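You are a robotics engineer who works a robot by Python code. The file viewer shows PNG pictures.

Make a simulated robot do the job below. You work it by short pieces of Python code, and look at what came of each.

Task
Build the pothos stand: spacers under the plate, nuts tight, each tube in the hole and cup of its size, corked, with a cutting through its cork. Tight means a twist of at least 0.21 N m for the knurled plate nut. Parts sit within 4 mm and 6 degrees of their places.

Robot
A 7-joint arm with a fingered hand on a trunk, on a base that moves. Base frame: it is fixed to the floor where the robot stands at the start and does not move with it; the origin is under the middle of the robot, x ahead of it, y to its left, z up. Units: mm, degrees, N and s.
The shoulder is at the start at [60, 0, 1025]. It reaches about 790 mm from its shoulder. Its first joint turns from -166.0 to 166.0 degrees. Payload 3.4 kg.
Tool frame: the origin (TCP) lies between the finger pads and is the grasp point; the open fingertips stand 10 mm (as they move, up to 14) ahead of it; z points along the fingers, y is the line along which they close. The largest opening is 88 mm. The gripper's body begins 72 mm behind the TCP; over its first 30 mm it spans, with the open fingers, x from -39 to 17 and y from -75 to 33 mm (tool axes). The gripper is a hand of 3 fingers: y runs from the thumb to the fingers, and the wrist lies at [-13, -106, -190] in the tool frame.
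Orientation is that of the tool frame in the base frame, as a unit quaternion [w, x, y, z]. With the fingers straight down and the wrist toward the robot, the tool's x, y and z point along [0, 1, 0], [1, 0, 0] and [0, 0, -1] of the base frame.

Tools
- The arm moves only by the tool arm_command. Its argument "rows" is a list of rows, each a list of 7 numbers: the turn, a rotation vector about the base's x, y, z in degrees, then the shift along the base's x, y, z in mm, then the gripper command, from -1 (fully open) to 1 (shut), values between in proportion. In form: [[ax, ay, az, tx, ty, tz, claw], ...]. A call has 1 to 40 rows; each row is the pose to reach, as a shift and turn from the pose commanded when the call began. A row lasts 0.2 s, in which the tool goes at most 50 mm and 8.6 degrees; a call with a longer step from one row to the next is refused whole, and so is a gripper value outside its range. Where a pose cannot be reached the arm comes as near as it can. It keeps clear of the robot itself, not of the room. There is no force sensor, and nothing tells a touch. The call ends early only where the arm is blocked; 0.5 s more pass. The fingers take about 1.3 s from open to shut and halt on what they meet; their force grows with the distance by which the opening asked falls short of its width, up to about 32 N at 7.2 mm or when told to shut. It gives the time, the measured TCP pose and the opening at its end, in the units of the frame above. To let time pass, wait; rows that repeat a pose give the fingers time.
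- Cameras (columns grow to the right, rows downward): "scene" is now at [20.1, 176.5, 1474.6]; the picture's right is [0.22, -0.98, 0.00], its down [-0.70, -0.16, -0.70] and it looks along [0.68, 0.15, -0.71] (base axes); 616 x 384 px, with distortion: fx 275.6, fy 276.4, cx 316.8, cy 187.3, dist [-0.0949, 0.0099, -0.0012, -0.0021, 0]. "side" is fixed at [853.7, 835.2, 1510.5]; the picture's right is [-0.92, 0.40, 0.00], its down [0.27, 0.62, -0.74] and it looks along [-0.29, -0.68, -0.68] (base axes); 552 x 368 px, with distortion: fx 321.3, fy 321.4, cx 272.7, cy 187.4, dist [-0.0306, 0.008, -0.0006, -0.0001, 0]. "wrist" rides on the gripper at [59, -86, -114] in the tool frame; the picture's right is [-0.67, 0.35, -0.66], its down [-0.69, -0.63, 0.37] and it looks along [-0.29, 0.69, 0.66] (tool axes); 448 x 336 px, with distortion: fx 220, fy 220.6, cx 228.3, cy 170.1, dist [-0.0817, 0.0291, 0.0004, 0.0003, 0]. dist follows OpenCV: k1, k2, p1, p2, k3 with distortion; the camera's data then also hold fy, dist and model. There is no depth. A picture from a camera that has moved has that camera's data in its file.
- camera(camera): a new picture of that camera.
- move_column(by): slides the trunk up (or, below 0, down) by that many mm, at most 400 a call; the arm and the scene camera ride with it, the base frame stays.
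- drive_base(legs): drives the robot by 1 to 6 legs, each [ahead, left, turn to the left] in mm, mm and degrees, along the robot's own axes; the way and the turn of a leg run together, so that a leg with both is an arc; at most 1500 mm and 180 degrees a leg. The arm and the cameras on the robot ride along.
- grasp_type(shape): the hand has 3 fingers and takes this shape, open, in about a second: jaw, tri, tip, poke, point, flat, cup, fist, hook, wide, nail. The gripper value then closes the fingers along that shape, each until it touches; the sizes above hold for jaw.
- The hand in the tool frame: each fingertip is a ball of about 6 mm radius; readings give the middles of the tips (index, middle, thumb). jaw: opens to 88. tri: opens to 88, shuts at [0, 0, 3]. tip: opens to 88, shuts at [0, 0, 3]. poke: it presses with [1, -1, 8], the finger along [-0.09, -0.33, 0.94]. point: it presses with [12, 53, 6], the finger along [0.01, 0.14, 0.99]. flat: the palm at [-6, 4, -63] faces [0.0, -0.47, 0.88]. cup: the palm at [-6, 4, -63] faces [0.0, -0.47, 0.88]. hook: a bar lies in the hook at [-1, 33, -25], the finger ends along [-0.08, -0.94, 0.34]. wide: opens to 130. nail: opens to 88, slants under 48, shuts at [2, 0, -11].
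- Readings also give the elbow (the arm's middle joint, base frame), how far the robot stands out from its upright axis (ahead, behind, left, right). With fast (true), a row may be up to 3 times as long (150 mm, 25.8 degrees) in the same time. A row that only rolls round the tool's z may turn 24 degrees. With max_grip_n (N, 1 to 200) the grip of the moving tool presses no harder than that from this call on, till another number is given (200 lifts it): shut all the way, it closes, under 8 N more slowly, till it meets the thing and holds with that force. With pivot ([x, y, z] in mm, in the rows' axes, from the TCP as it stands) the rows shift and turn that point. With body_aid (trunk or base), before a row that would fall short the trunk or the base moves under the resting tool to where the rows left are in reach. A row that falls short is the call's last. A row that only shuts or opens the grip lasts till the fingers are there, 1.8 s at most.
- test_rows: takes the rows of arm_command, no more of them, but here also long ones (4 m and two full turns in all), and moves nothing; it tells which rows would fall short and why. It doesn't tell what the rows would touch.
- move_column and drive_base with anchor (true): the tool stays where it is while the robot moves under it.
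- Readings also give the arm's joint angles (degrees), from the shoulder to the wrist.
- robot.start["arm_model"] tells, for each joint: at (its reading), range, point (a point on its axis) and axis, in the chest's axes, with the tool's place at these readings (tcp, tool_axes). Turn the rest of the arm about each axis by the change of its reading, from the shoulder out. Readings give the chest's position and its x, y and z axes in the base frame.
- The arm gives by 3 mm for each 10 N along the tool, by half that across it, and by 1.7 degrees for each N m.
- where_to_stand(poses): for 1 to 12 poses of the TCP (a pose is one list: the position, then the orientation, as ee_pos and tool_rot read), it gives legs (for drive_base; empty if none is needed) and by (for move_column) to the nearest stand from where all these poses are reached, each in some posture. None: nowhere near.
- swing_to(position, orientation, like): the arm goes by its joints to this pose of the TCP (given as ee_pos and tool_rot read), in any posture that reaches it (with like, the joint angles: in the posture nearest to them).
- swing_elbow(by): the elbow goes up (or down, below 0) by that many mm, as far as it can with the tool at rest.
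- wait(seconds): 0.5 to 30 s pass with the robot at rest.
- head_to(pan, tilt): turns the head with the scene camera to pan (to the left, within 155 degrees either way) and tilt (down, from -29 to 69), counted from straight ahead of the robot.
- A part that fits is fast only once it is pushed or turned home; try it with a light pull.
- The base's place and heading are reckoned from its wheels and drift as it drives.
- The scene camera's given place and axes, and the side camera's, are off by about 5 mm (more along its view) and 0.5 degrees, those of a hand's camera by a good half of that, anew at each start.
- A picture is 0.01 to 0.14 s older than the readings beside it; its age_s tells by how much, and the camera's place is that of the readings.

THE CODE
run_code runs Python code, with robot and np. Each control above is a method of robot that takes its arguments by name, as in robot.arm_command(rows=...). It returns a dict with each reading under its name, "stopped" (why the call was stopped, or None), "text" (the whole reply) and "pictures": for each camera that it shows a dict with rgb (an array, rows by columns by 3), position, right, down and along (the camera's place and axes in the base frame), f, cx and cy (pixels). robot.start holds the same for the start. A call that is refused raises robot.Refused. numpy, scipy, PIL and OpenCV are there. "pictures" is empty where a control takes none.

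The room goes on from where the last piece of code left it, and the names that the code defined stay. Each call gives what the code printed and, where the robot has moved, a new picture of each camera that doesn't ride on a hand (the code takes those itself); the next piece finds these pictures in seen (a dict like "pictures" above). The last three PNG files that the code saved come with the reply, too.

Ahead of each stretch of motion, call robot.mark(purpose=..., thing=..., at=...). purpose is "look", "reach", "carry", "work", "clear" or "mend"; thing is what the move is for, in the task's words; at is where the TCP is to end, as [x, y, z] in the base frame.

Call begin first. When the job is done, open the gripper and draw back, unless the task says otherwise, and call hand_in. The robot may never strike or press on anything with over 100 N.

Request:
begin()

```text
The code runs in /workdir/runs/start0.
clock: 0.0
ee_pos: [295.8, -204.8, 1062.5]
tool_rot: [0.001, 0.706, 0.708, 0.001]
grip_width: 87.4
shape: jaw
fingertips: [[5.5, 49.1, 2.2], [-9.3, 49.9, 2.9], [0.2, -49.9, 1.3]]
joint angles: [-1.9, -32.0, -44.6, 121.5, 3.4, 54.2, -44.9]
elbow: [-55.7, -29.5, 1256.7]
trunk travel left (down, up): [-498.0, 92.0]
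robot x, y, heading: [-1.6, 2.0, 0.1]
stands out: [360.0, 245.0, 251.0, 270.0]
chest position: [-1.3, -0.6, 1024.3]
chest axes: [[1.0, 0.0, 0.0009], [0.0, 1.0, -0.0002], [-0.0009, 0.0002, 1.0]]
head pan, tilt: [12.6, 45.5]
at 0 s; pictures: scene, side
```

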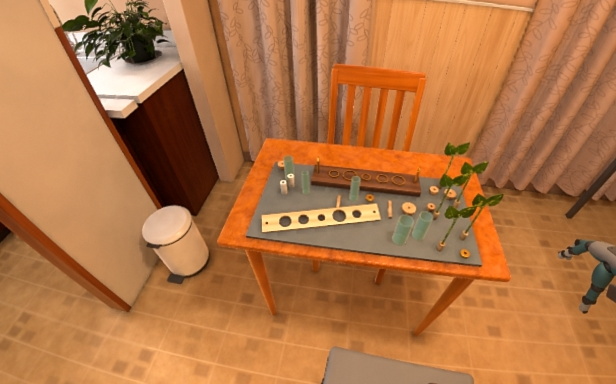

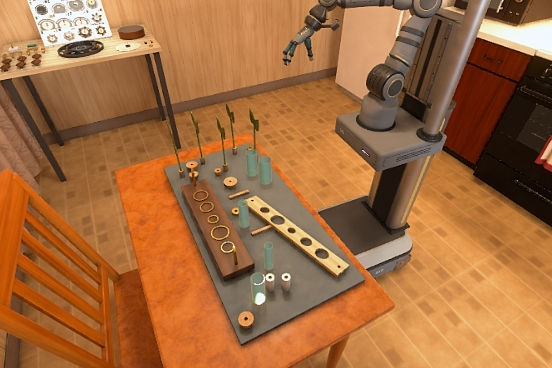

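```python
import cv2, json
from PIL import Image
S=robot.start
print(S.keys())
for k,v in S.items():
    if k not in('pictures','text'): print(k,v)
for c,p in S['pictures'].items():
    print(c,{k:(v if k!='rgb' else v.shape) for k,v in p.items()})
def crop(p,x0,y0,x1,y1,s,name):
    im=p['rgb'][y0:y1,x0:x1]
    im=cv2.resize(im,None,fx=s,fy=s,interpolation=cv2.INTER_CUBIC)
    Image.fromarray(im).save(name)
crop(S['pictures']['scene'],230,125,520,285,5,'a.png')
crop(S['pictures']['side'],130,90,380,360,4,'b.png')
```

```text
dict_keys(['stopped', 'text', 'clock', 'ee_pos', 'tool_rot', 'grip_width', 'shape', 'fingertips', 'joint angles', 'elbow', 'trunk travel left (down, up)', 'robot x, y, heading', 'stands out', 'chest position', 'chest axes', 'head pan, tilt', 'pictures', 'arm_model'])
stopped None
clock 0.0
ee_pos [295.8, -204.8, 1062.5]
tool_rot [0.001, 0.706, 0.708, 0.001]
grip_width 87.4
shape jaw
fingertips [[5.5, 49.1, 2.2], [-9.3, 49.9, 2.9], [0.2, -49.9, 1.3]]
joint angles [-1.9, -32.0, -44.6, 121.5, 3.4, 54.2, -44.9]
elbow [-55.7, -29.5, 1256.7]
trunk travel left (down, up) [-498.0, 92.0]
robot x, y, heading [-1.6, 2.0, 0.1]
stands out [360.0, 245.0, 251.0, 270.0]
chest position [-1.3, -0.6, 1024.3]
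chest axes [[1.0, 0.0, 0.0009], [0.0, 1.0, -0.0002], [-0.0009, 0.0002, 1.0]]
head pan, tilt [12.6, 45.5]
arm_model {'at': [-1.95, -31.98, -44.62, 121.49, 3.35, 54.2, -44.9], 'range': [[-164.0, 164.0], [-84.0, 118.0], [-147.0, 147.0], [2.0, 147.0], [-164.0, 164.0], [-115.0, 115.0], [-172.0, 172.0]], 'point': [[60.8, -0.2, -153.2], [60.9, -0.2, 0.3], [19.6, -1.7, 66.6], [-55.2, -28.3, 234.2], [21.2, -97.9, 253.5], [192.6, -218.6, 227.6], [234.7, -218.5, 171.7]], 'axis': [[-0.0009, 0.0002, -1.0], [-0.034, 0.9994, 0.0003], [-0.5286, -0.0182, 0.8487], [0.5715, 0.7316, 0.3717], [0.8113, -0.5716, -0.1225], [0.5634, 0.7086, 0.4249], [0.6012, 0.0011, -0.7991]], 'slides': [False, False, False, False, False, False, False], 'tcp': [298.4, -205.7, 37.8], 'tool_axes': [[-0.0009, 1.0, 0.0007], [1.0, 0.0009, -0.0007], [-0.0007, 0.0007, -1.0]]}
scene {'position': array([  20.1,  176.5, 1474.6]), 'right': array([ 2.178e-01, -9.760e-01,  4.000e-04]), 'down': array([-0.6953, -0.1555, -0.7017]), 'along': array([ 0.6849,  0.1525, -0.7125]), 'f': 275.6, 'cx': 316.8, 'cy': 187.3, 'fy': 276.4, 'dist': array([-0.0949,  0.0099, -0.0012, -0.0021,  0.    ]), 'model': 'radial', 'age_s': 0.027, 'rgb': (384, 616, 3)}
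wrist {'position': array([ 210.4, -145.5, 1178.6]), 'right': array([ 0.3476, -0.6695,  0.6565]), 'down': array([-0.6282, -0.6861, -0.3669]), 'along': array([ 0.696, -0.285, -0.659]), 'f': 220.0, 'cx': 228.3, 'cy': 170.1, 'fy': 220.6, 'dist': array([-0.0817,  0.0291,  0.0004,  0.0003,  0.    ]), 'model': 'radial', 'age_s': 0.04, 'rgb': (336, 448, 3)}
side {'position': array([ 853.7,  835.2, 1510.5]), 'right': array([-0.917 ,  0.3989,  0.    ]), 'down': array([ 0.2698,  0.6202, -0.7366]), 'along': array([-0.2938, -0.6754, -0.6763]), 'f': 321.3, 'cx': 272.7, 'cy': 187.4, 'fy': 321.4, 'dist': array([-0.0306,  0.008 , -0.0006, -0.0001,  0.    ]), 'model': 'radial', 'age_s': 0.073, 'rgb': (368, 552, 3)}
at 0 s; pictures: a.png, b.png
```

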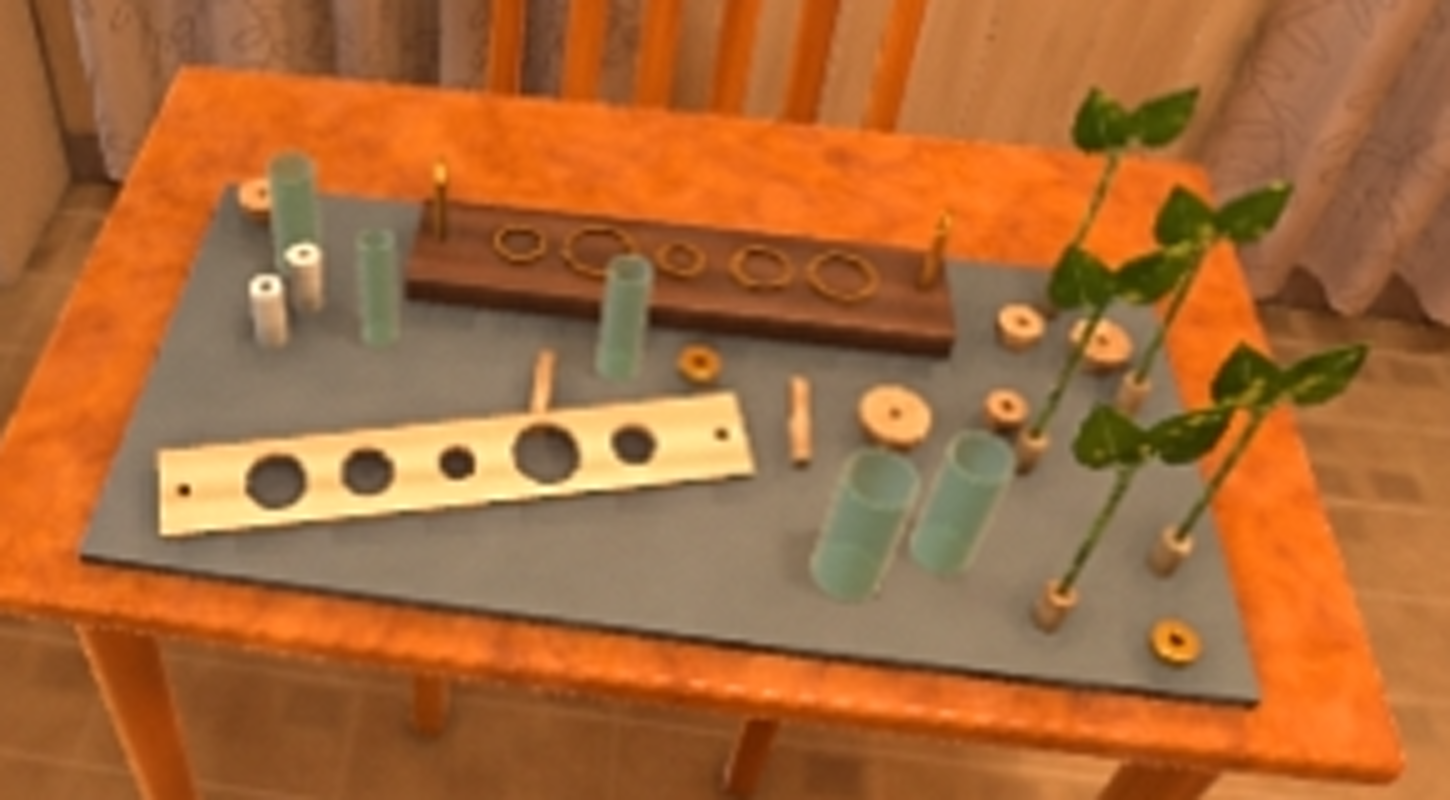

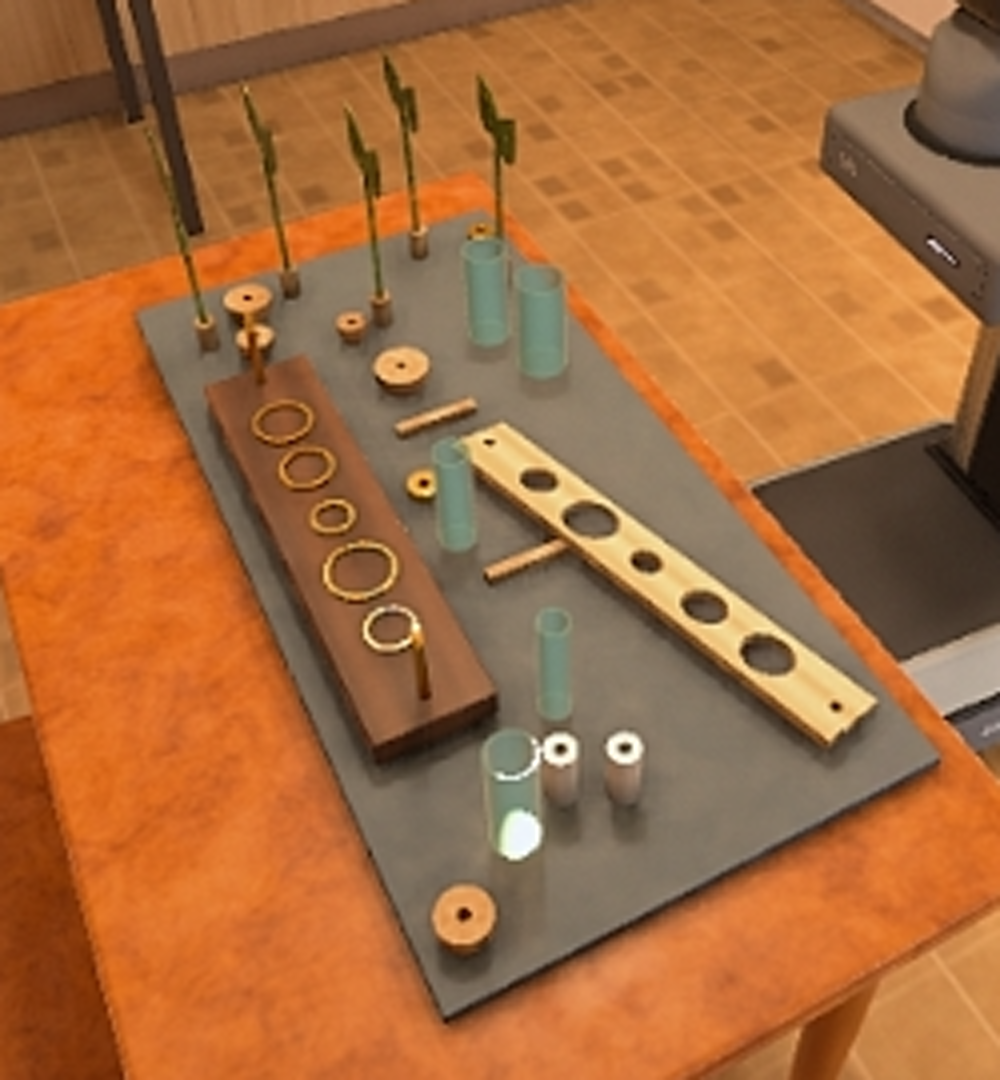

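```python
from scipy.spatial.transform import Rotation as Rot
from scipy.optimize import least_squares
np.set_printoptions(precision=2,suppress=True,linewidth=160)
def Kof(p): return np.array([[p['f'],0,p['cx']],[0,p['fy'],p['cy']],[0,0,1.]])
def Rof(p):
    M=np.array([p['right'],p['down'],p['along']]).T
    U,_,Vt=np.linalg.svd(M); return U@Vt
def ray(p,uv):
    n=cv2.undistortPointsIter(np.array([[uv]],float),Kof(p),np.array(p['dist'],float),None,None,(3,50,1e-9))[0,0]
    d=Rof(p)@np.array([n[0],n[1],1.]); return np.array(p['position'],float),d/np.linalg.norm(d)
def proj(p,X):
    X=np.atleast_2d(X).astype(float)
    c=(X-p['position'])@Rof(p)
    x=c[:,0]/c[:,2];y=c[:,1]/c[:,2];k1,k2,p1,p2,k3=p['dist'];r2=x*x+y*y
    f=1+k1*r2+k2*r2*r2+k3*r2**3
    xd=x*f+2*p1*x*y+p2*(r2+2*x*x);yd=y*f+p1*(r2+2*y*y)+2*p2*x*y
    return np.stack([p['f']*xd+p['cx'],p['fy']*yd+p['cy']],1)
def tri(obs):
    A=np.zeros((3,3));b=np.zeros(3);rs=[ray(p,uv) for p,uv in obs]
    for o,d in rs:
        M=np.eye(3)-np.outer(d,d);A+=M;b+=M@o
    X=np.linalg.solve(A,b)
    return X,[float(np.linalg.norm(np.cross(X-o,d))) for o,d in rs]
def onz(p,uv,z):
    o,d=ray(p,uv);return o+d*(z-o[2])/d[2]
sc0=S['pictures']['scene'];sd0=S['pictures']['side'];wr0=S['pictures']['wrist']
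def A_(x,y): return (230+(x+.5)/5-.5,125+(y+.5)/5-.5)
def B_(x,y): return (130+(x+.5)/4-.5,90+(y+.5)/4-.5)
pts={'matNL':((82,555),(940,762)),'matFL':((226,185),(446,1018)),'matNR':((1258,698),(487,211)),
'postLtop':((440,168),(418,630)),'postLbot':((440,238),(425,697)),'postRtop':((944,218),(249,315)),'postRbot':((927,284),(261,381)),
'cup1':((520,243),(390,629)),'cup2':((600,251),(360,570)),'cup3':((680,259),(332,516)),'cup4':((762,267),(306,468)),'cup5':((842,275),(282,422)),
'plL':((184,490),(836,707)),'plR':((721,434),(489,441)),'h1':((276,481),(768,654)),'h2':((367,471),(704,606)),'h3':((457,462),(646,561)),'h4':((547,452),(590,519)),'h5':((633,443),(539,480)),
'spA':((267,286),(624,747)),'spB':((303,253),(560,749)),'nutA':((700,361),(423,483)),'nutB':((1177,639),(481,232)),
'corkFL':((261,193),(464,914)),'corkBig':((896,413),(401,366)),'corkS':((1007,406),(351,322)),'corkM':((1021,321),(255,338)),'corkL':((1101,341),(247,297)),
'tubeFL':((292,166),(512,753)),'tubeS':((376,240),(553,622)),'tubeM':((630,268),(451,452)),'tubeBig':((882,477),(541,278)),'tubeL':((981,455),(484,251)),
'baseNL':((407,280),(497,695)),'baseNR':((952,338),(304,355)),'baseFL':((425,199),(374,748)),'baseFR':((946,255),(204,386)),
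'dow1':((547,354),(487,575)),'dow2a':((799,380),(398,431)),'dow2b':((800,460),(474,404))}
P0={}
for k,(a,b) in pts.items():
    X,e=tri([(sc0,A_(*a)),(sd0,B_(*b))]);P0[k]=X;print(k,X,np.round(e,1))
crop(wr0,0,0,448,336,3,'a.png')
crop(sc0,250,150,400,245,9,'b.png')
crop(sd0,220,180,370,300,9,'c.png')
```

```text
matNL [451.06 506.74 755.26] [6.7 6.7]
matFL [806.94 531.34 757.82] [7.6 7.6]
matNR [ 498.39 -212.28  756.44] [6.3 6.3]
postLtop [749.   340.55 856.31] [5.5 5.5]
postLbot [751.48 341.92 787.16] [6.5 6.5]
postRtop [773.7   -8.68 857.71] [3.6 3.6]
postRbot [777.33 -11.41 788.71] [7.4 7.4]
cup1 [755.89 282.3  790.42] [5.9 5.9]
cup2 [759.7  223.65 790.84] [5.8 5.8]
cup3 [763.82 165.4  791.18] [5.5 5.5]
cup4 [768.8  106.63 790.14] [6.1 6.1]
cup5 [773.07  48.87 790.51] [5.8 5.8]
plL [500.35 452.66 775.06] [6. 6.]
plR [621.43 121.84 773.84] [4.8 4.8]
h1 [520.16 397.13 775.26] [5.5 5.5]
h2 [540.89 342.27 775.04] [5.1 5.1]
h3 [560.52 287.54 774.8 ] [5.2 5.2]
h4 [581.3  232.25 774.31] [5.4 5.4]
h5 [601.08 178.28 773.93] [5.2 5.2]
spA [653.57 442.43 810.68] [6.3 6.3]
spB [690.54 427.6  810.69] [6.4 6.4]
nutA [685.57 141.6  771.16] [5.6 5.6]
nutB [ 522.64 -162.3   769.07] [5.7 5.7]
corkFL [778.4  489.55 781.32] [6.6 6.6]
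corkBig [659.85   8.46 778.24] [5.6 5.6]
corkS [682.42 -66.9  778.09] [5.5 5.5]
corkM [767.17 -81.99 777.32] [6.5 6.5]
corkL [ 759.94 -139.2   778.44] [4.9 4.9]
tubeFL [728.07 444.12 855.82] [7.1 7.1]
tubeS [668.66 366.99 854.56] [6. 6.]
tubeM [676.87 198.43 855.62] [6.1 6.1]
tubeBig [538.43  35.58 855.18] [5.1 5.1]
tubeL [567.93 -22.17 853.44] [5.6 5.6]
baseNL [706.56 356.74 783.42] [6.9 6.9]
baseNR [733.73 -30.8  784.42] [4.6 4.6]
baseFL [794.09 363.46 784.64] [7. 7.]
baseFR [821.87 -29.93 781.96] [5.6 5.6]
dow1 [671.77 247.12 768.42] [5.7 5.7]
dow2a [684.94  72.94 767.83] [6.3 6.3]
dow2b [615.33  68.68 767.67] [5.1 5.1]
at 0 s; pictures: a.png, b.png, c.png
```

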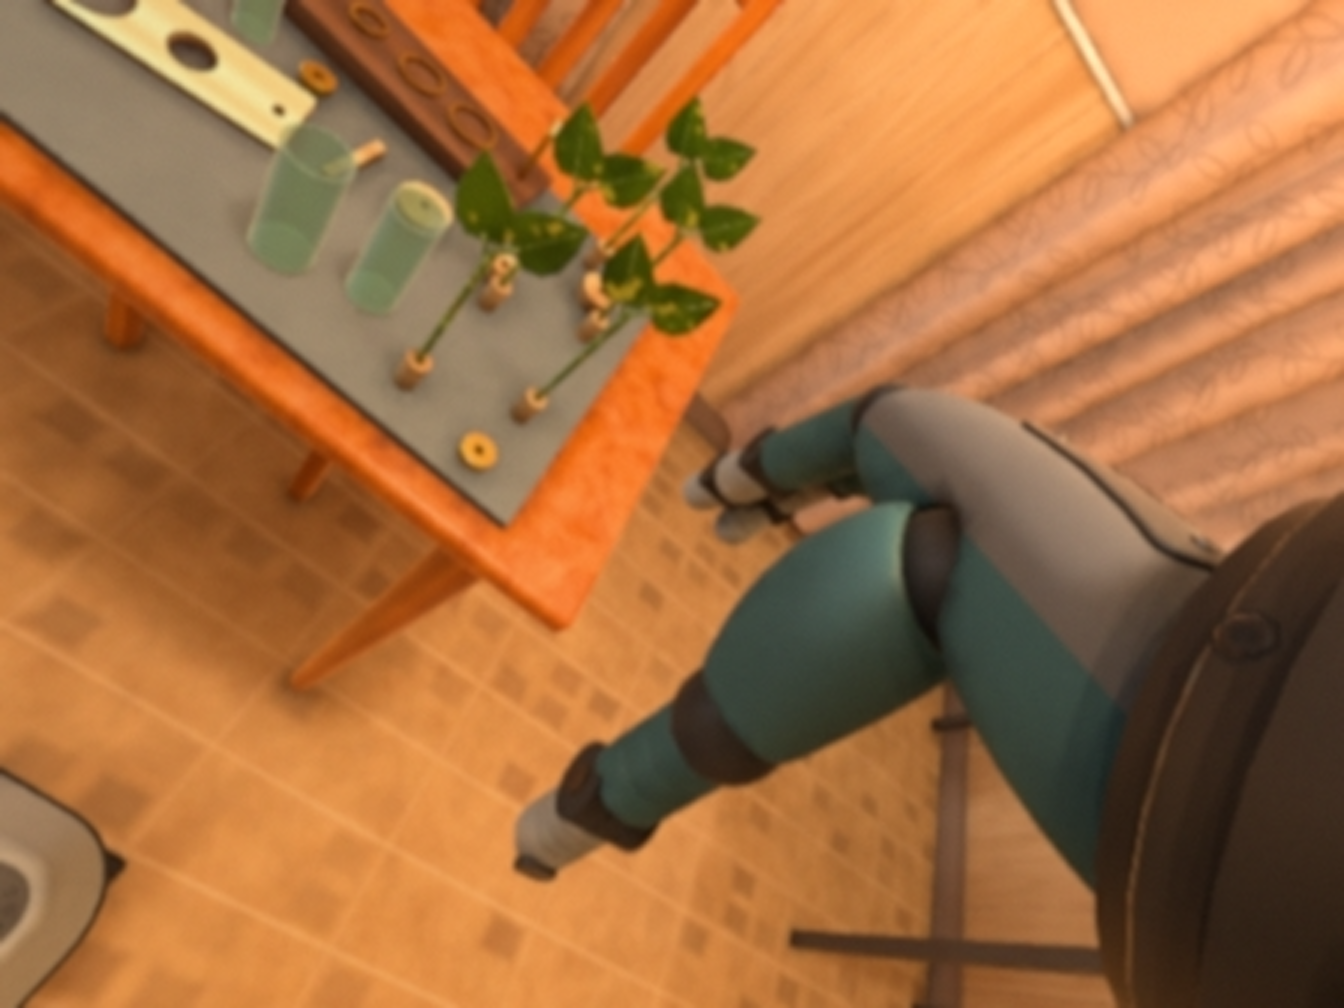

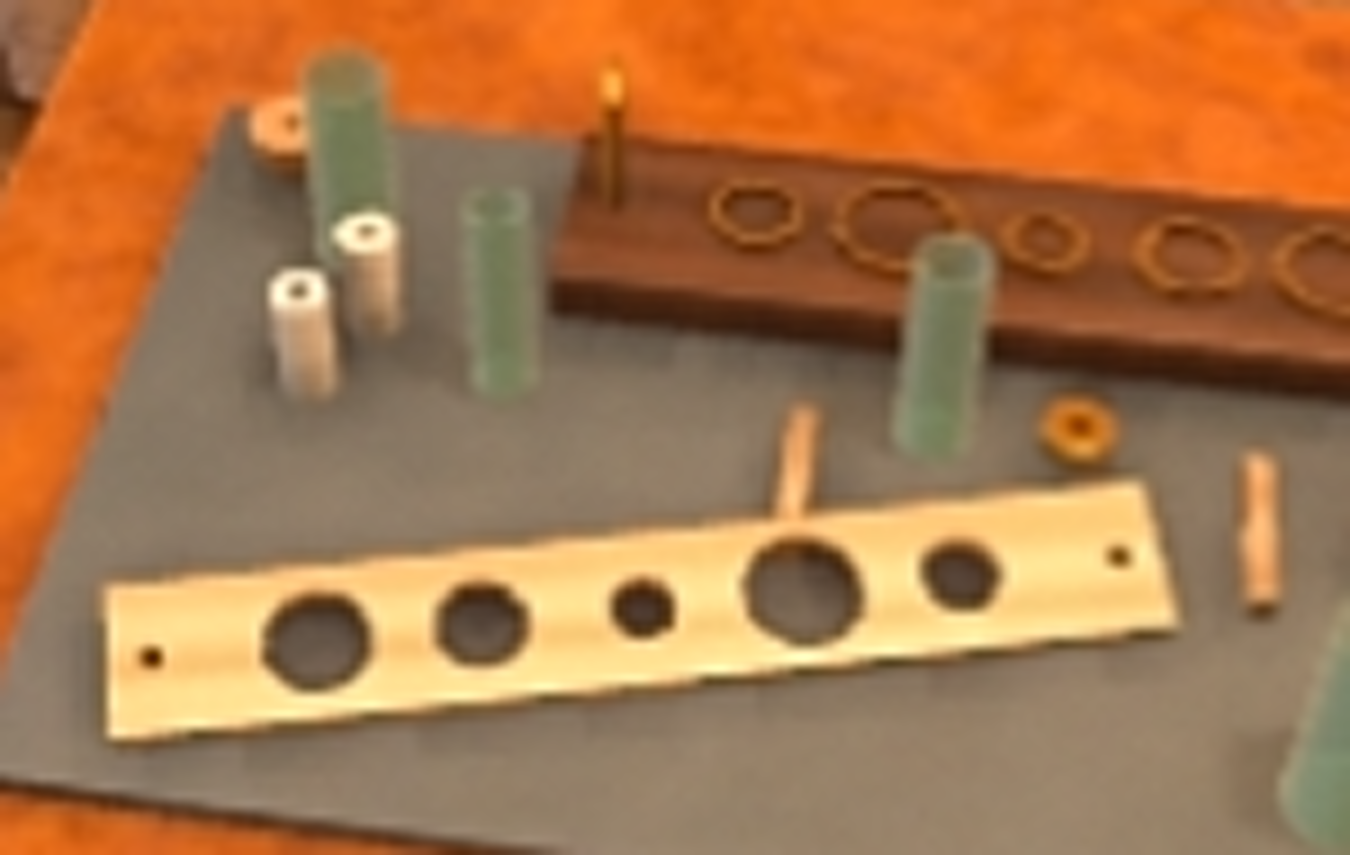

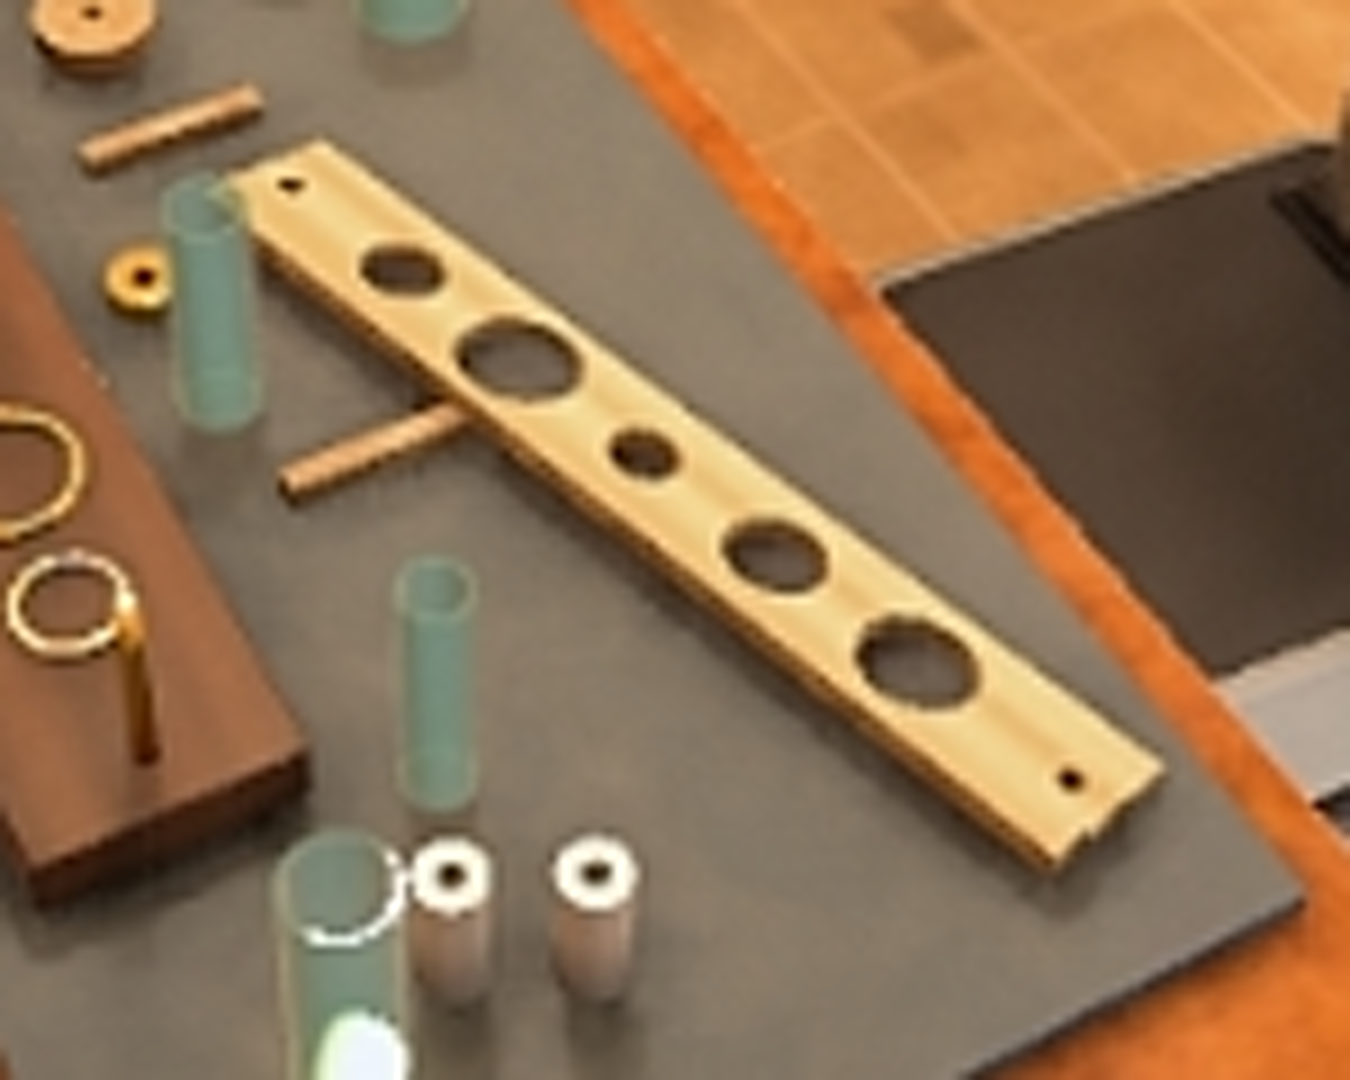

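```python
print('legs',onz(sc0,(275,313),0),onz(sc0,(416,333),0),onz(sc0,(316,270),0),onz(sc0,(377,283),0))
print('table',[onz(sc0,u,752) for u in [(219,243),(510,278),(267,139),(470,158)]])
print('robot base corner',tri([(sc0,(331,349)),(sd0,(353,250))]),tri([(sc0,(472,377)),(sd0,(319,211))]))
crop(sd0,270,0,500,300,4,'a.png')
AM=S['arm_model']
ax=np.array(AM['axis']);ax/=np.linalg.norm(ax,axis=1)[:,None];pt=np.array(AM['point']);q0=np.array(AM['at']);rng=np.array(AM['range'])
T0=np.eye(4);T0[:3,:3]=Rot.from_matrix(np.array(AM['tool_axes']).T).as_matrix();T0[:3,3]=AM['tcp']
def fk(q,allp=False):
    T=np.eye(4);ps=[]
    for i in range(7):
        ps.append(T[:3,:3]@pt[i]+T[:3,3])
        R=Rot.from_rotvec(ax[i]*np.radians(q[i]-q0[i])).as_matrix()
        M=np.eye(4);M[:3,:3]=R;M[:3,3]=pt[i]-R@pt[i];T=T@M
    return (T@T0,ps) if allp else T@T0
def Rdown(yaw):  # yaw = heading of tool y
    return Rot.from_euler('z',yaw,degrees=True).as_matrix()@np.array([[0,1,0],[1,0,0],[0,0,-1.]])
def quat(R):
    q=Rot.from_matrix(R).as_quat();return [float(q[3]),float(q[0]),float(q[1]),float(q[2])]
def Rq(q): return Rot.from_quat([q[1],q[2],q[3],q[0]]).as_matrix()
def ik(p,R,chest,qs,w=0.02):
    def f(q):
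        T=fk(q);return np.r_[T[:3,3]+chest-p,Rot.from_matrix(T[:3,:3]@R.T).as_rotvec()*300,(q-qs)*w]
    r=least_squares(f,np.clip(qs,rng[:,0]+.1,rng[:,1]-.1),bounds=(rng[:,0],rng[:,1]))
    return r.x,np.linalg.norm(r.fun[:6])
print(fk(q0,True))
poses=[[778,490,775]+quat(Rdown(30)),[522,-162,765]+quat(Rdown(-30)),[560,287,768]+quat(Rdown(-160)),[763,165,840]+quat(Rdown(4)),[750,341,850]+quat(Rdown(-60)),[750,341,850]+quat(Rdown(100)),[775,-10,850]+quat(Rdown(60)),[775,-10,850]+quat(Rdown(-100)),[760,-139,770]+quat(Rdown(-20))]
print(robot.where_to_stand(poses=poses)['text'])
```

```text
legs [484.69 504.39   0.  ] [ 534.59 -227.77    0.  ] [776.54 349.12   0.  ] [769.93  -7.51   0.  ]
table [array([411.74, 574.73, 752.  ]), array([ 475.19, -302.06,  752.  ]), array([960.95, 614.05, 752.  ]), array([1027.79, -269.87,  752.  ])]
robot base corner (array([251.41, 208.76, 433.18]), [33.641045351655805, 33.641045351655784]) (array([ 229.85, -202.48,  370.56]), [122.38116563880173, 122.38116563880156])
(array([[  -0. ,    1. ,   -0. ,  298.4],
       [   1. ,    0. ,    0. , -205.7],
       [   0. ,   -0. ,   -1. ,   37.8],
       [   0. ,    0. ,    0. ,    1. ]]), [array([  60.8,   -0.2, -153.2]), array([60.9, -0.2,  0.3]), array([19.6, -1.7, 66.6]), array([-55.2, -28.3, 234.2]), array([ 21.2, -97.9, 253.5]), array([ 192.6, -218.6,  227.6]), array([ 234.7, -218.5,  171.7])])
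legs: [[300.0, 150.0, 0.0]]
by: 0.0
at 0 s; pictures: scene, side, a.png
```

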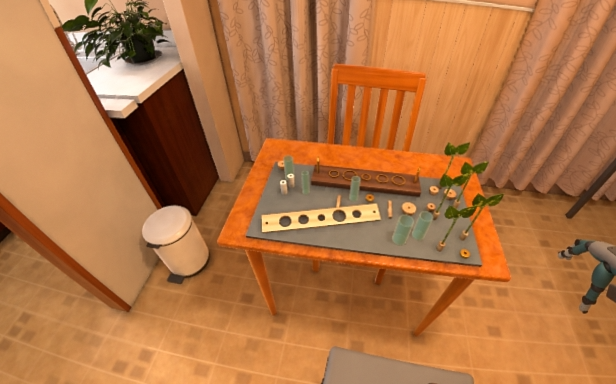

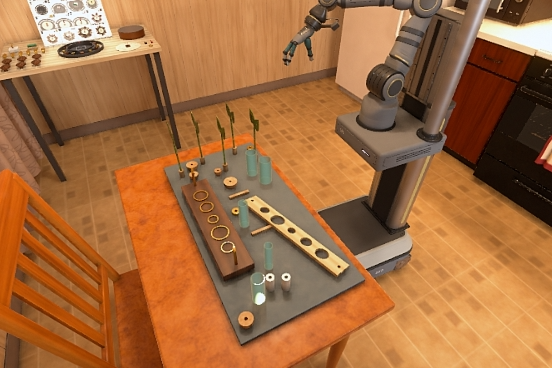

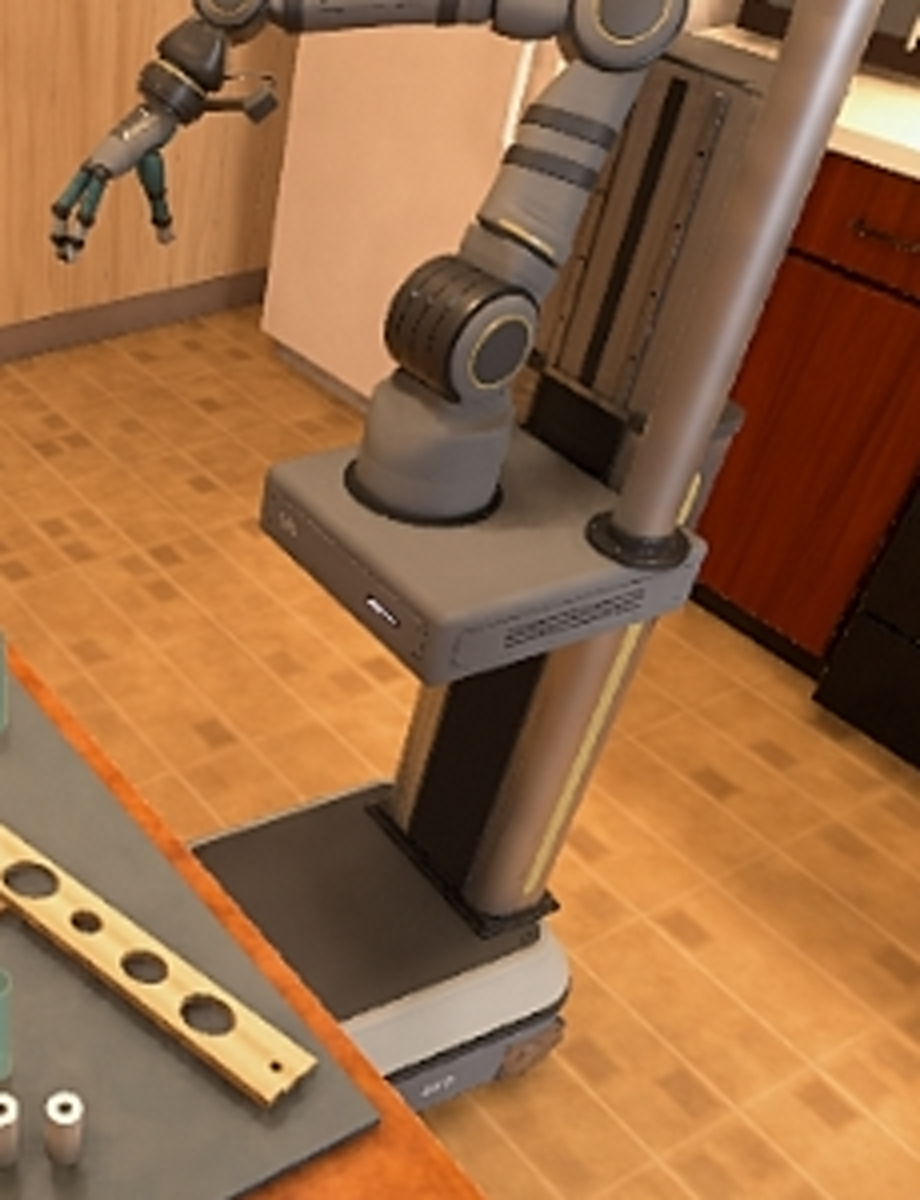

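```python
def C_(x,y): return (270+(x+.5)/4-.5,(y+.5)/4-.5)
for u in [(268,470),(435,632),(706,545)]: print(onz(sd0,C_(*u),868))
def fkfast(q):
    R=np.eye(3);t=np.zeros(3);A=[];Pp=[]
    for i in range(7):
        A.append(R@ax[i]);Pp.append(R@pt[i]+t)
        Ri=cv2.Rodrigues(ax[i]*np.radians(q[i]-q0[i]))[0]
        t=R@(pt[i]-Ri@pt[i])+t;R=R@Ri
    return R@T0[:3,:3],R@T0[:3,3]+t,np.array(A),np.array(Pp)
def ik(p,R,chest,qs,it=60):
    q=np.array(qs,float).copy();lo=rng[:,0]+1;hi=rng[:,1]-1
    for k in range(it):
        Rc,pc,A,Pp=fkfast(q)
        e=np.r_[p-chest-pc,cv2.Rodrigues(R@Rc.T)[0].ravel()*300]
        if np.linalg.norm(e)<0.05:break
        J=np.vstack([np.cross(A,pc-Pp).T,A.T*300])*np.pi/180
        W=np.ones(7)
        for _ in range(3):
            Jw=J*W;dq=W*(Jw.T@np.linalg.solve(Jw@Jw.T+0.05*np.eye(6),e))
            bad=((q+dq>hi)|(q+dq<lo))&(W>0.5)
            if not bad.any():break
            W[bad]=0.05
        m=np.abs(dq).max()
        if m>15:dq*=15/m
        q=np.clip(q+dq,lo,hi)
    return q,np.linalg.norm(e)
qn=np.array([0,20,0,90,0,35,0.])
print(fkfast(qn)[:2])
for x0 in(200,250,300):
  for zc in(1024,1110):
    ch=np.array([x0,155,zc])
    out=[]
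    for nm,p in dict(postL=[750,341,848],postR=[775,-10,848],plate=[560,287,766],pl2=[763,165,838],corkFL=[778,490,772],nutB=[522,-162,764],corkL=[760,-139,772]).items():
        p=np.array(p,float);y0=np.degrees(np.arctan2(p[1]-ch[1],p[0]-ch[0]-60));qq,e=ik(p,Rdown(y0),ch,qn);lim=[]
        for sg in(-1,1):
            q=qq;y=y0
            while abs(y-y0)<220:
                q,e=ik(p,Rdown(y+sg*10),ch,q)
                if e>1:break
                y+=sg*10
            lim.append(round(y))
        out.append((nm,lim))
    print(x0,zc,out)
```

```text
[185.13 -77.88 868.  ]
[196.81 199.59 868.  ]
[-111.06  191.49  868.  ]
(array([[ 0.  ,  1.  , -0.04],
       [ 1.  , -0.  ,  0.  ],
       [ 0.  , -0.04, -1.  ]]), array([584.95,  12.48, -34.63]))
200 1024 [('postL', [-99, 121]), ('postR', [-128, 72]), ('plate', [24, 254]), ('pl2', [-129, 121]), ('corkFL', [-27, 83]), ('nutB', [-250, 160]), ('corkL', [-110, 40])]
200 1110 [('postL', [-89, 121]), ('postR', [-118, 72]), ('plate', [-196, 254]), ('pl2', [-129, 111]), ('corkFL', [-17, 73]), ('nutB', [-250, 170]), ('corkL', [-100, 30])]
250 1024 [('postL', [-127, 163]), ('postR', [-160, 110]), ('plate', [28, 28]), ('pl2', [-179, 191]), ('corkFL', [-54, 106]), ('nutB', [-266, 164]), ('corkL', [-143, 57])]
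250 1110 [('postL', [-127, 163]), ('postR', [-160, 100]), ('plate', [28, 248]), ('pl2', [-179, 191]), ('corkFL', [-44, 96]), ('nutB', [-266, 164]), ('corkL', [-133, 47])]
300 1024 [('postL', [-165, 225]), ('postR', [-202, 168]), ('plate', [33, 33]), ('pl2', [-199, 211]), ('corkFL', [-71, 129]), ('nutB', [-283, 157]), ('corkL', [-166, 84])]
300 1110 [('postL', [-165, 225]), ('postR', [-212, 168]), ('plate', [33, 33]), ('pl2', [-219, 211]), ('corkFL', [-61, 119]), ('nutB', [-273, 157]), ('corkL', [-156, 74])]
at 0 s; pictures: none, as the robot has not moved
```

```python
cut={'c1 holder':((1056,593),(503,262)),'c2 holder':((1173,538),(419,232)),'c3 holder':((1033,438),(381,299)),'c4 holder':((1136,382),(289,273)),'c5 holder':((1062,285),(205,326)),
'c1 tip':((1232,408),(480,76)),'c2 tip':((1366,347),(386,57)),'c3 tip':((1190,247),(349,108)),'c4 tip':((1292,184),(244,88)),'c5 tip':((1199,89),(149,130))}
for k,(a,b) in cut.items():
    X,e=tri([(sc0,A_(*a)),(sd0,B_(*b))]);P0[k]=X;print(k,X,np.round(e,1))
crop(sc0,400,135,520,270,8,'a.png')
crop(sd0,155,95,285,200,9,'b.png')
```

```text
c1 holder [528.73 -84.22 787.03] [5.4 5.4]
c2 holder [ 585.29 -161.99  786.69] [5.1 5.1]
c3 holder [649.97 -79.29 785.53] [5.9 5.9]
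c4 holder [ 716.87 -155.03  783.83] [6.9 6.9]
c5 holder [ 805.38 -112.52  782.05] [7.8 7.8]
c1 tip [ 528.99 -117.3   963.59] [4. 4.]
c2 tip [ 590.59 -199.68  958.61] [7.9 7.9]
c3 tip [ 647.98 -113.73  963.54] [5.6 5.6]
c4 tip [ 720.83 -186.57  962.67] [6.8 6.8]
c5 tip [ 807.79 -146.26  963.55] [5.6 5.6]
at 0 s; pictures: a.png, b.png
```

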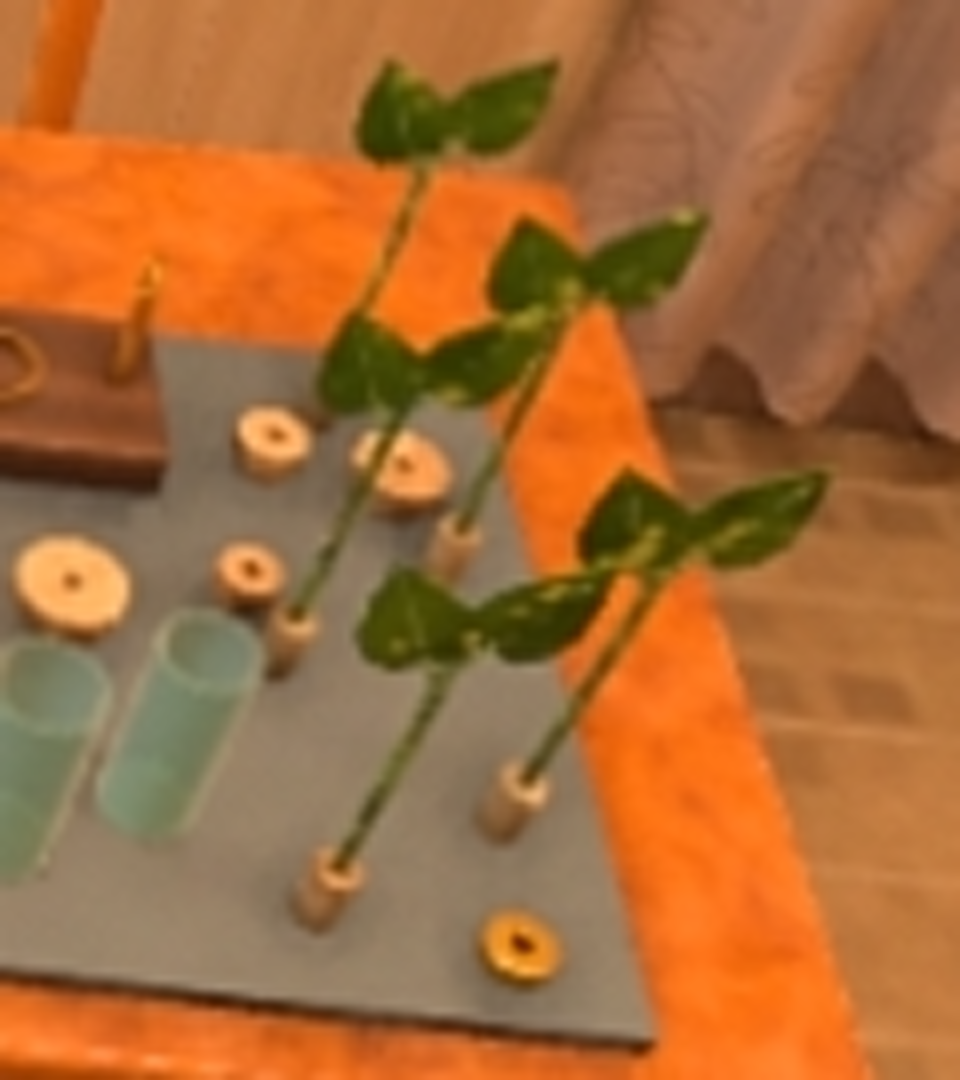

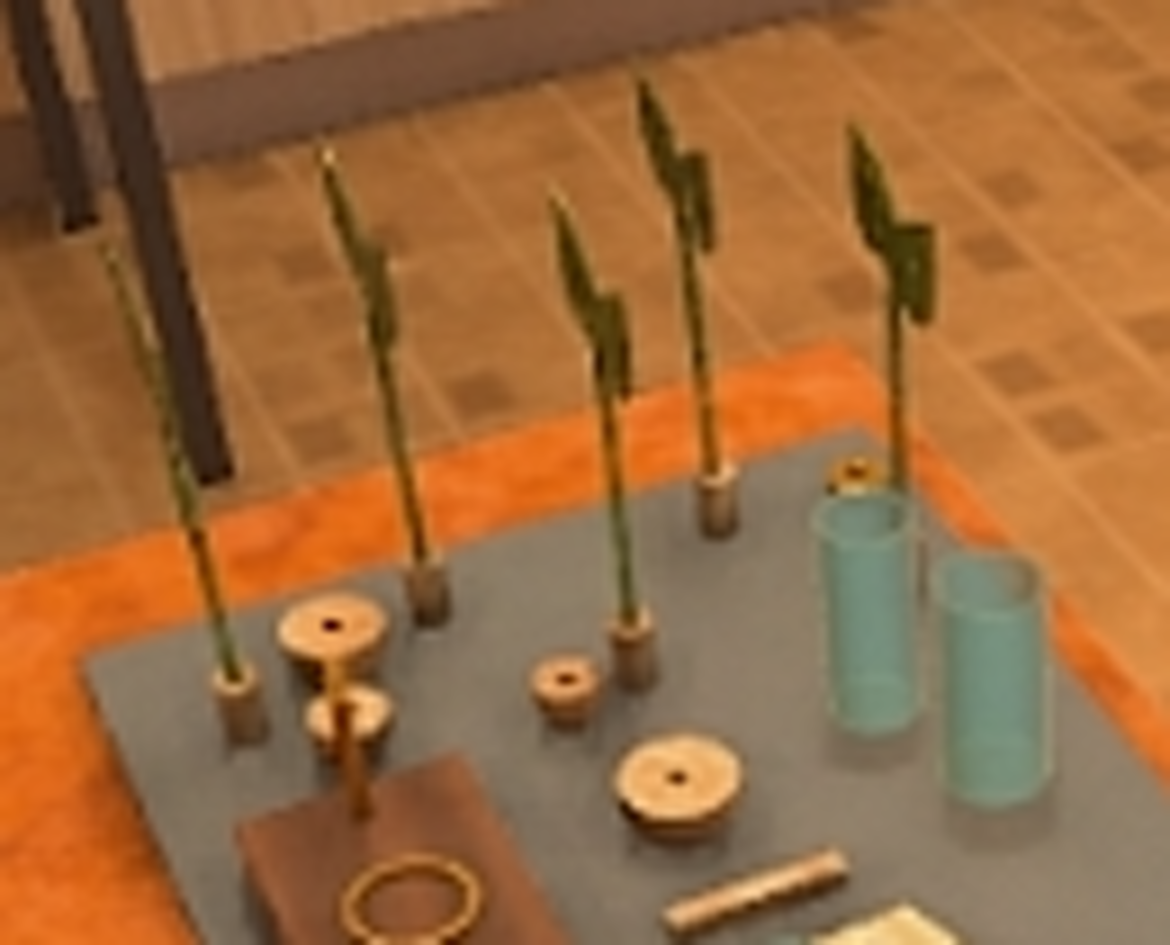

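```python
PICS={}
def keep(name,p,r=None):
    p=dict(p);p['name']=name
    if r is not None:
        for k in('ee_pos','tool_rot','fingertips','grip_width','chest position','joint angles','robot x, y, heading'):
            if k in r:p[k]=r[k]
    PICS[name]=p;return p
keep('sc0',sc0,S);keep('sd0',sd0,S);keep('wr0',wr0,S)
robot.mark(purpose='reach',thing='spacer',at=[511,-50,1132])
r=robot.move_column(by=70);print(r['text'])
r=robot.drive_base(legs=[[215,155,0]]);print(r['text'])
r=robot.head_to(pan=-18,tilt=58);print(r['text'])
r=robot.camera(camera='wrist');print(r.keys());print(r['text'])
```

```text
clock: 1.5
ee_pos: [296.5, -204.2, 1132.2]
tool_rot: [0.001, 0.706, 0.708, 0.001]
grip_width: 87.5
shape: jaw
fingertips: [[5.5, 49.1, 2.2], [-9.3, 49.9, 2.9], [0.2, -49.9, 1.3]]
joint angles: [-1.9, -32.0, -44.6, 121.6, 3.4, 54.1, -44.9]
elbow: [-54.3, -29.8, 1329.6]
trunk travel left (down, up): [-568.0, 22.0]
robot x, y, heading: [-1.6, 2.0, 0.1]
stands out: [360.0, 245.0, 251.0, 270.0]
chest position: [-1.6, 1.1, 1095.9]
chest axes: [[1.0, 0.0, 0.0009], [0.0, 1.0, -0.0003], [-0.0009, 0.0003, 1.0]]
head pan, tilt: [12.6, 45.5]
clock: 3.5
ee_pos: [511.9, -49.7, 1133.4]
tool_rot: [0.001, 0.708, 0.706, 0.001]
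grip_width: 87.5
shape: jaw
fingertips: [[5.5, 49.1, 2.2], [-9.3, 49.9, 2.9], [0.2, -49.9, 1.3]]
joint angles: [-1.9, -32.0, -44.5, 121.5, 3.4, 54.2, -44.9]
elbow: [160.9, 132.1, 1323.3]
trunk travel left (down, up): [-568.0, 22.0]
robot x, y, heading: [217.1, 155.0, 0.0]
stands out: [360.0, 268.0, 281.0, 281.0]
chest position: [215.0, 155.7, 1094.2]
chest axes: [[1.0, -0.004, 0.0013], [0.004, 1.0, 0.0002], [-0.0013, -0.0002, 1.0]]
head pan, tilt: [12.6, 45.5]
clock: 4.8
ee_pos: [511.3, -49.5, 1133.6]
tool_rot: [0.001, 0.708, 0.706, 0.001]
grip_width: 87.5
shape: jaw
fingertips: [[5.5, 49.1, 2.2], [-9.3, 49.9, 2.9], [0.2, -49.9, 1.3]]
joint angles: [-1.9, -32.0, -44.5, 121.5, 3.4, 54.2, -44.9]
elbow: [158.6, 130.1, 1327.4]
trunk travel left (down, up): [-568.0, 22.0]
robot x, y, heading: [216.9, 154.9, 0.0]
stands out: [360.0, 268.0, 281.0, 281.0]
chest position: [215.2, 156.1, 1094.2]
chest axes: [[1.0, -0.0039, 0.0009], [0.0039, 1.0, -0.0002], [-0.0009, 0.0002, 1.0]]
head pan, tilt: [-18.0, 58.0]
dict_keys(['stopped', 'text', 'taken', 'pictures'])
taken
at 5 s; pictures: scene, side
```

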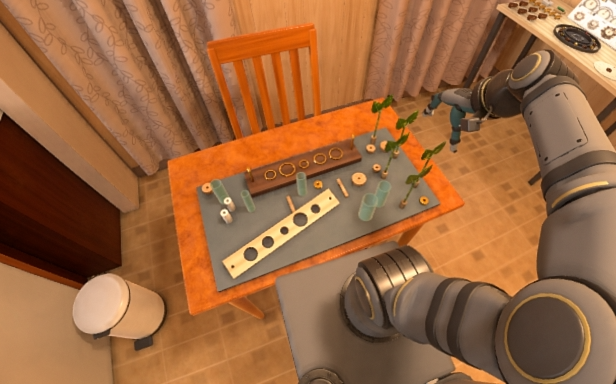

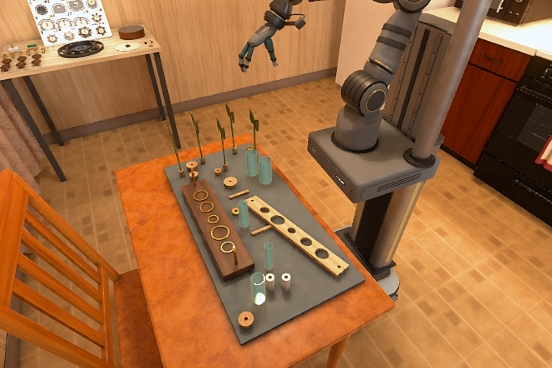

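```python
keep('wr1',r['pictures']['wrist']);keep('sc1',seen['scene']);keep('sd1',seen['side'])
for n in('wr1','sc1'):print({k:v for k,v in PICS[n].items() if k!='rgb'})
print(PICS['wr1']['position'])
crop(PICS['sc1'],190,90,460,300,5,'a.png')
crop(PICS['wr1'],0,0,448,336,3,'b.png')
r2=robot.camera(camera='wrist');p=r2['pictures']['wrist'];print(p['position'],p['along'],np.abs(p['rgb'].astype(float)-PICS['wr1']['rgb']).mean())
```

```text
{'position': array([ 426.3,    9.6, 1246.3]), 'right': array([ 0.35, -0.67,  0.66]), 'down': array([-0.63, -0.68, -0.37]), 'along': array([ 0.69, -0.29, -0.66]), 'f': 220.0, 'cx': 228.3, 'cy': 170.1, 'fy': 220.6, 'dist': array([-0.08,  0.03,  0.  ,  0.  ,  0.  ]), 'model': 'radial', 'age_s': 0.04, 'name': 'wr1'}
{'position': array([ 222.6,  293.4, 1527.5]), 'right': array([-0.31, -0.95, -0.  ]), 'down': array([-0.81,  0.27, -0.53]), 'along': array([ 0.5 , -0.17, -0.85]), 'f': 275.6, 'cx': 316.8, 'cy': 187.3, 'fy': 276.4, 'dist': array([-0.09,  0.01, -0.  , -0.  ,  0.  ]), 'model': 'radial', 'age_s': 0.026, 'name': 'sc1'}
[ 426.3    9.6 1246.3]
[ 426.3    9.6 1246.3] [ 0.69 -0.29 -0.66] 4.756007741638322
at 5 s; pictures: a.png, b.png
```

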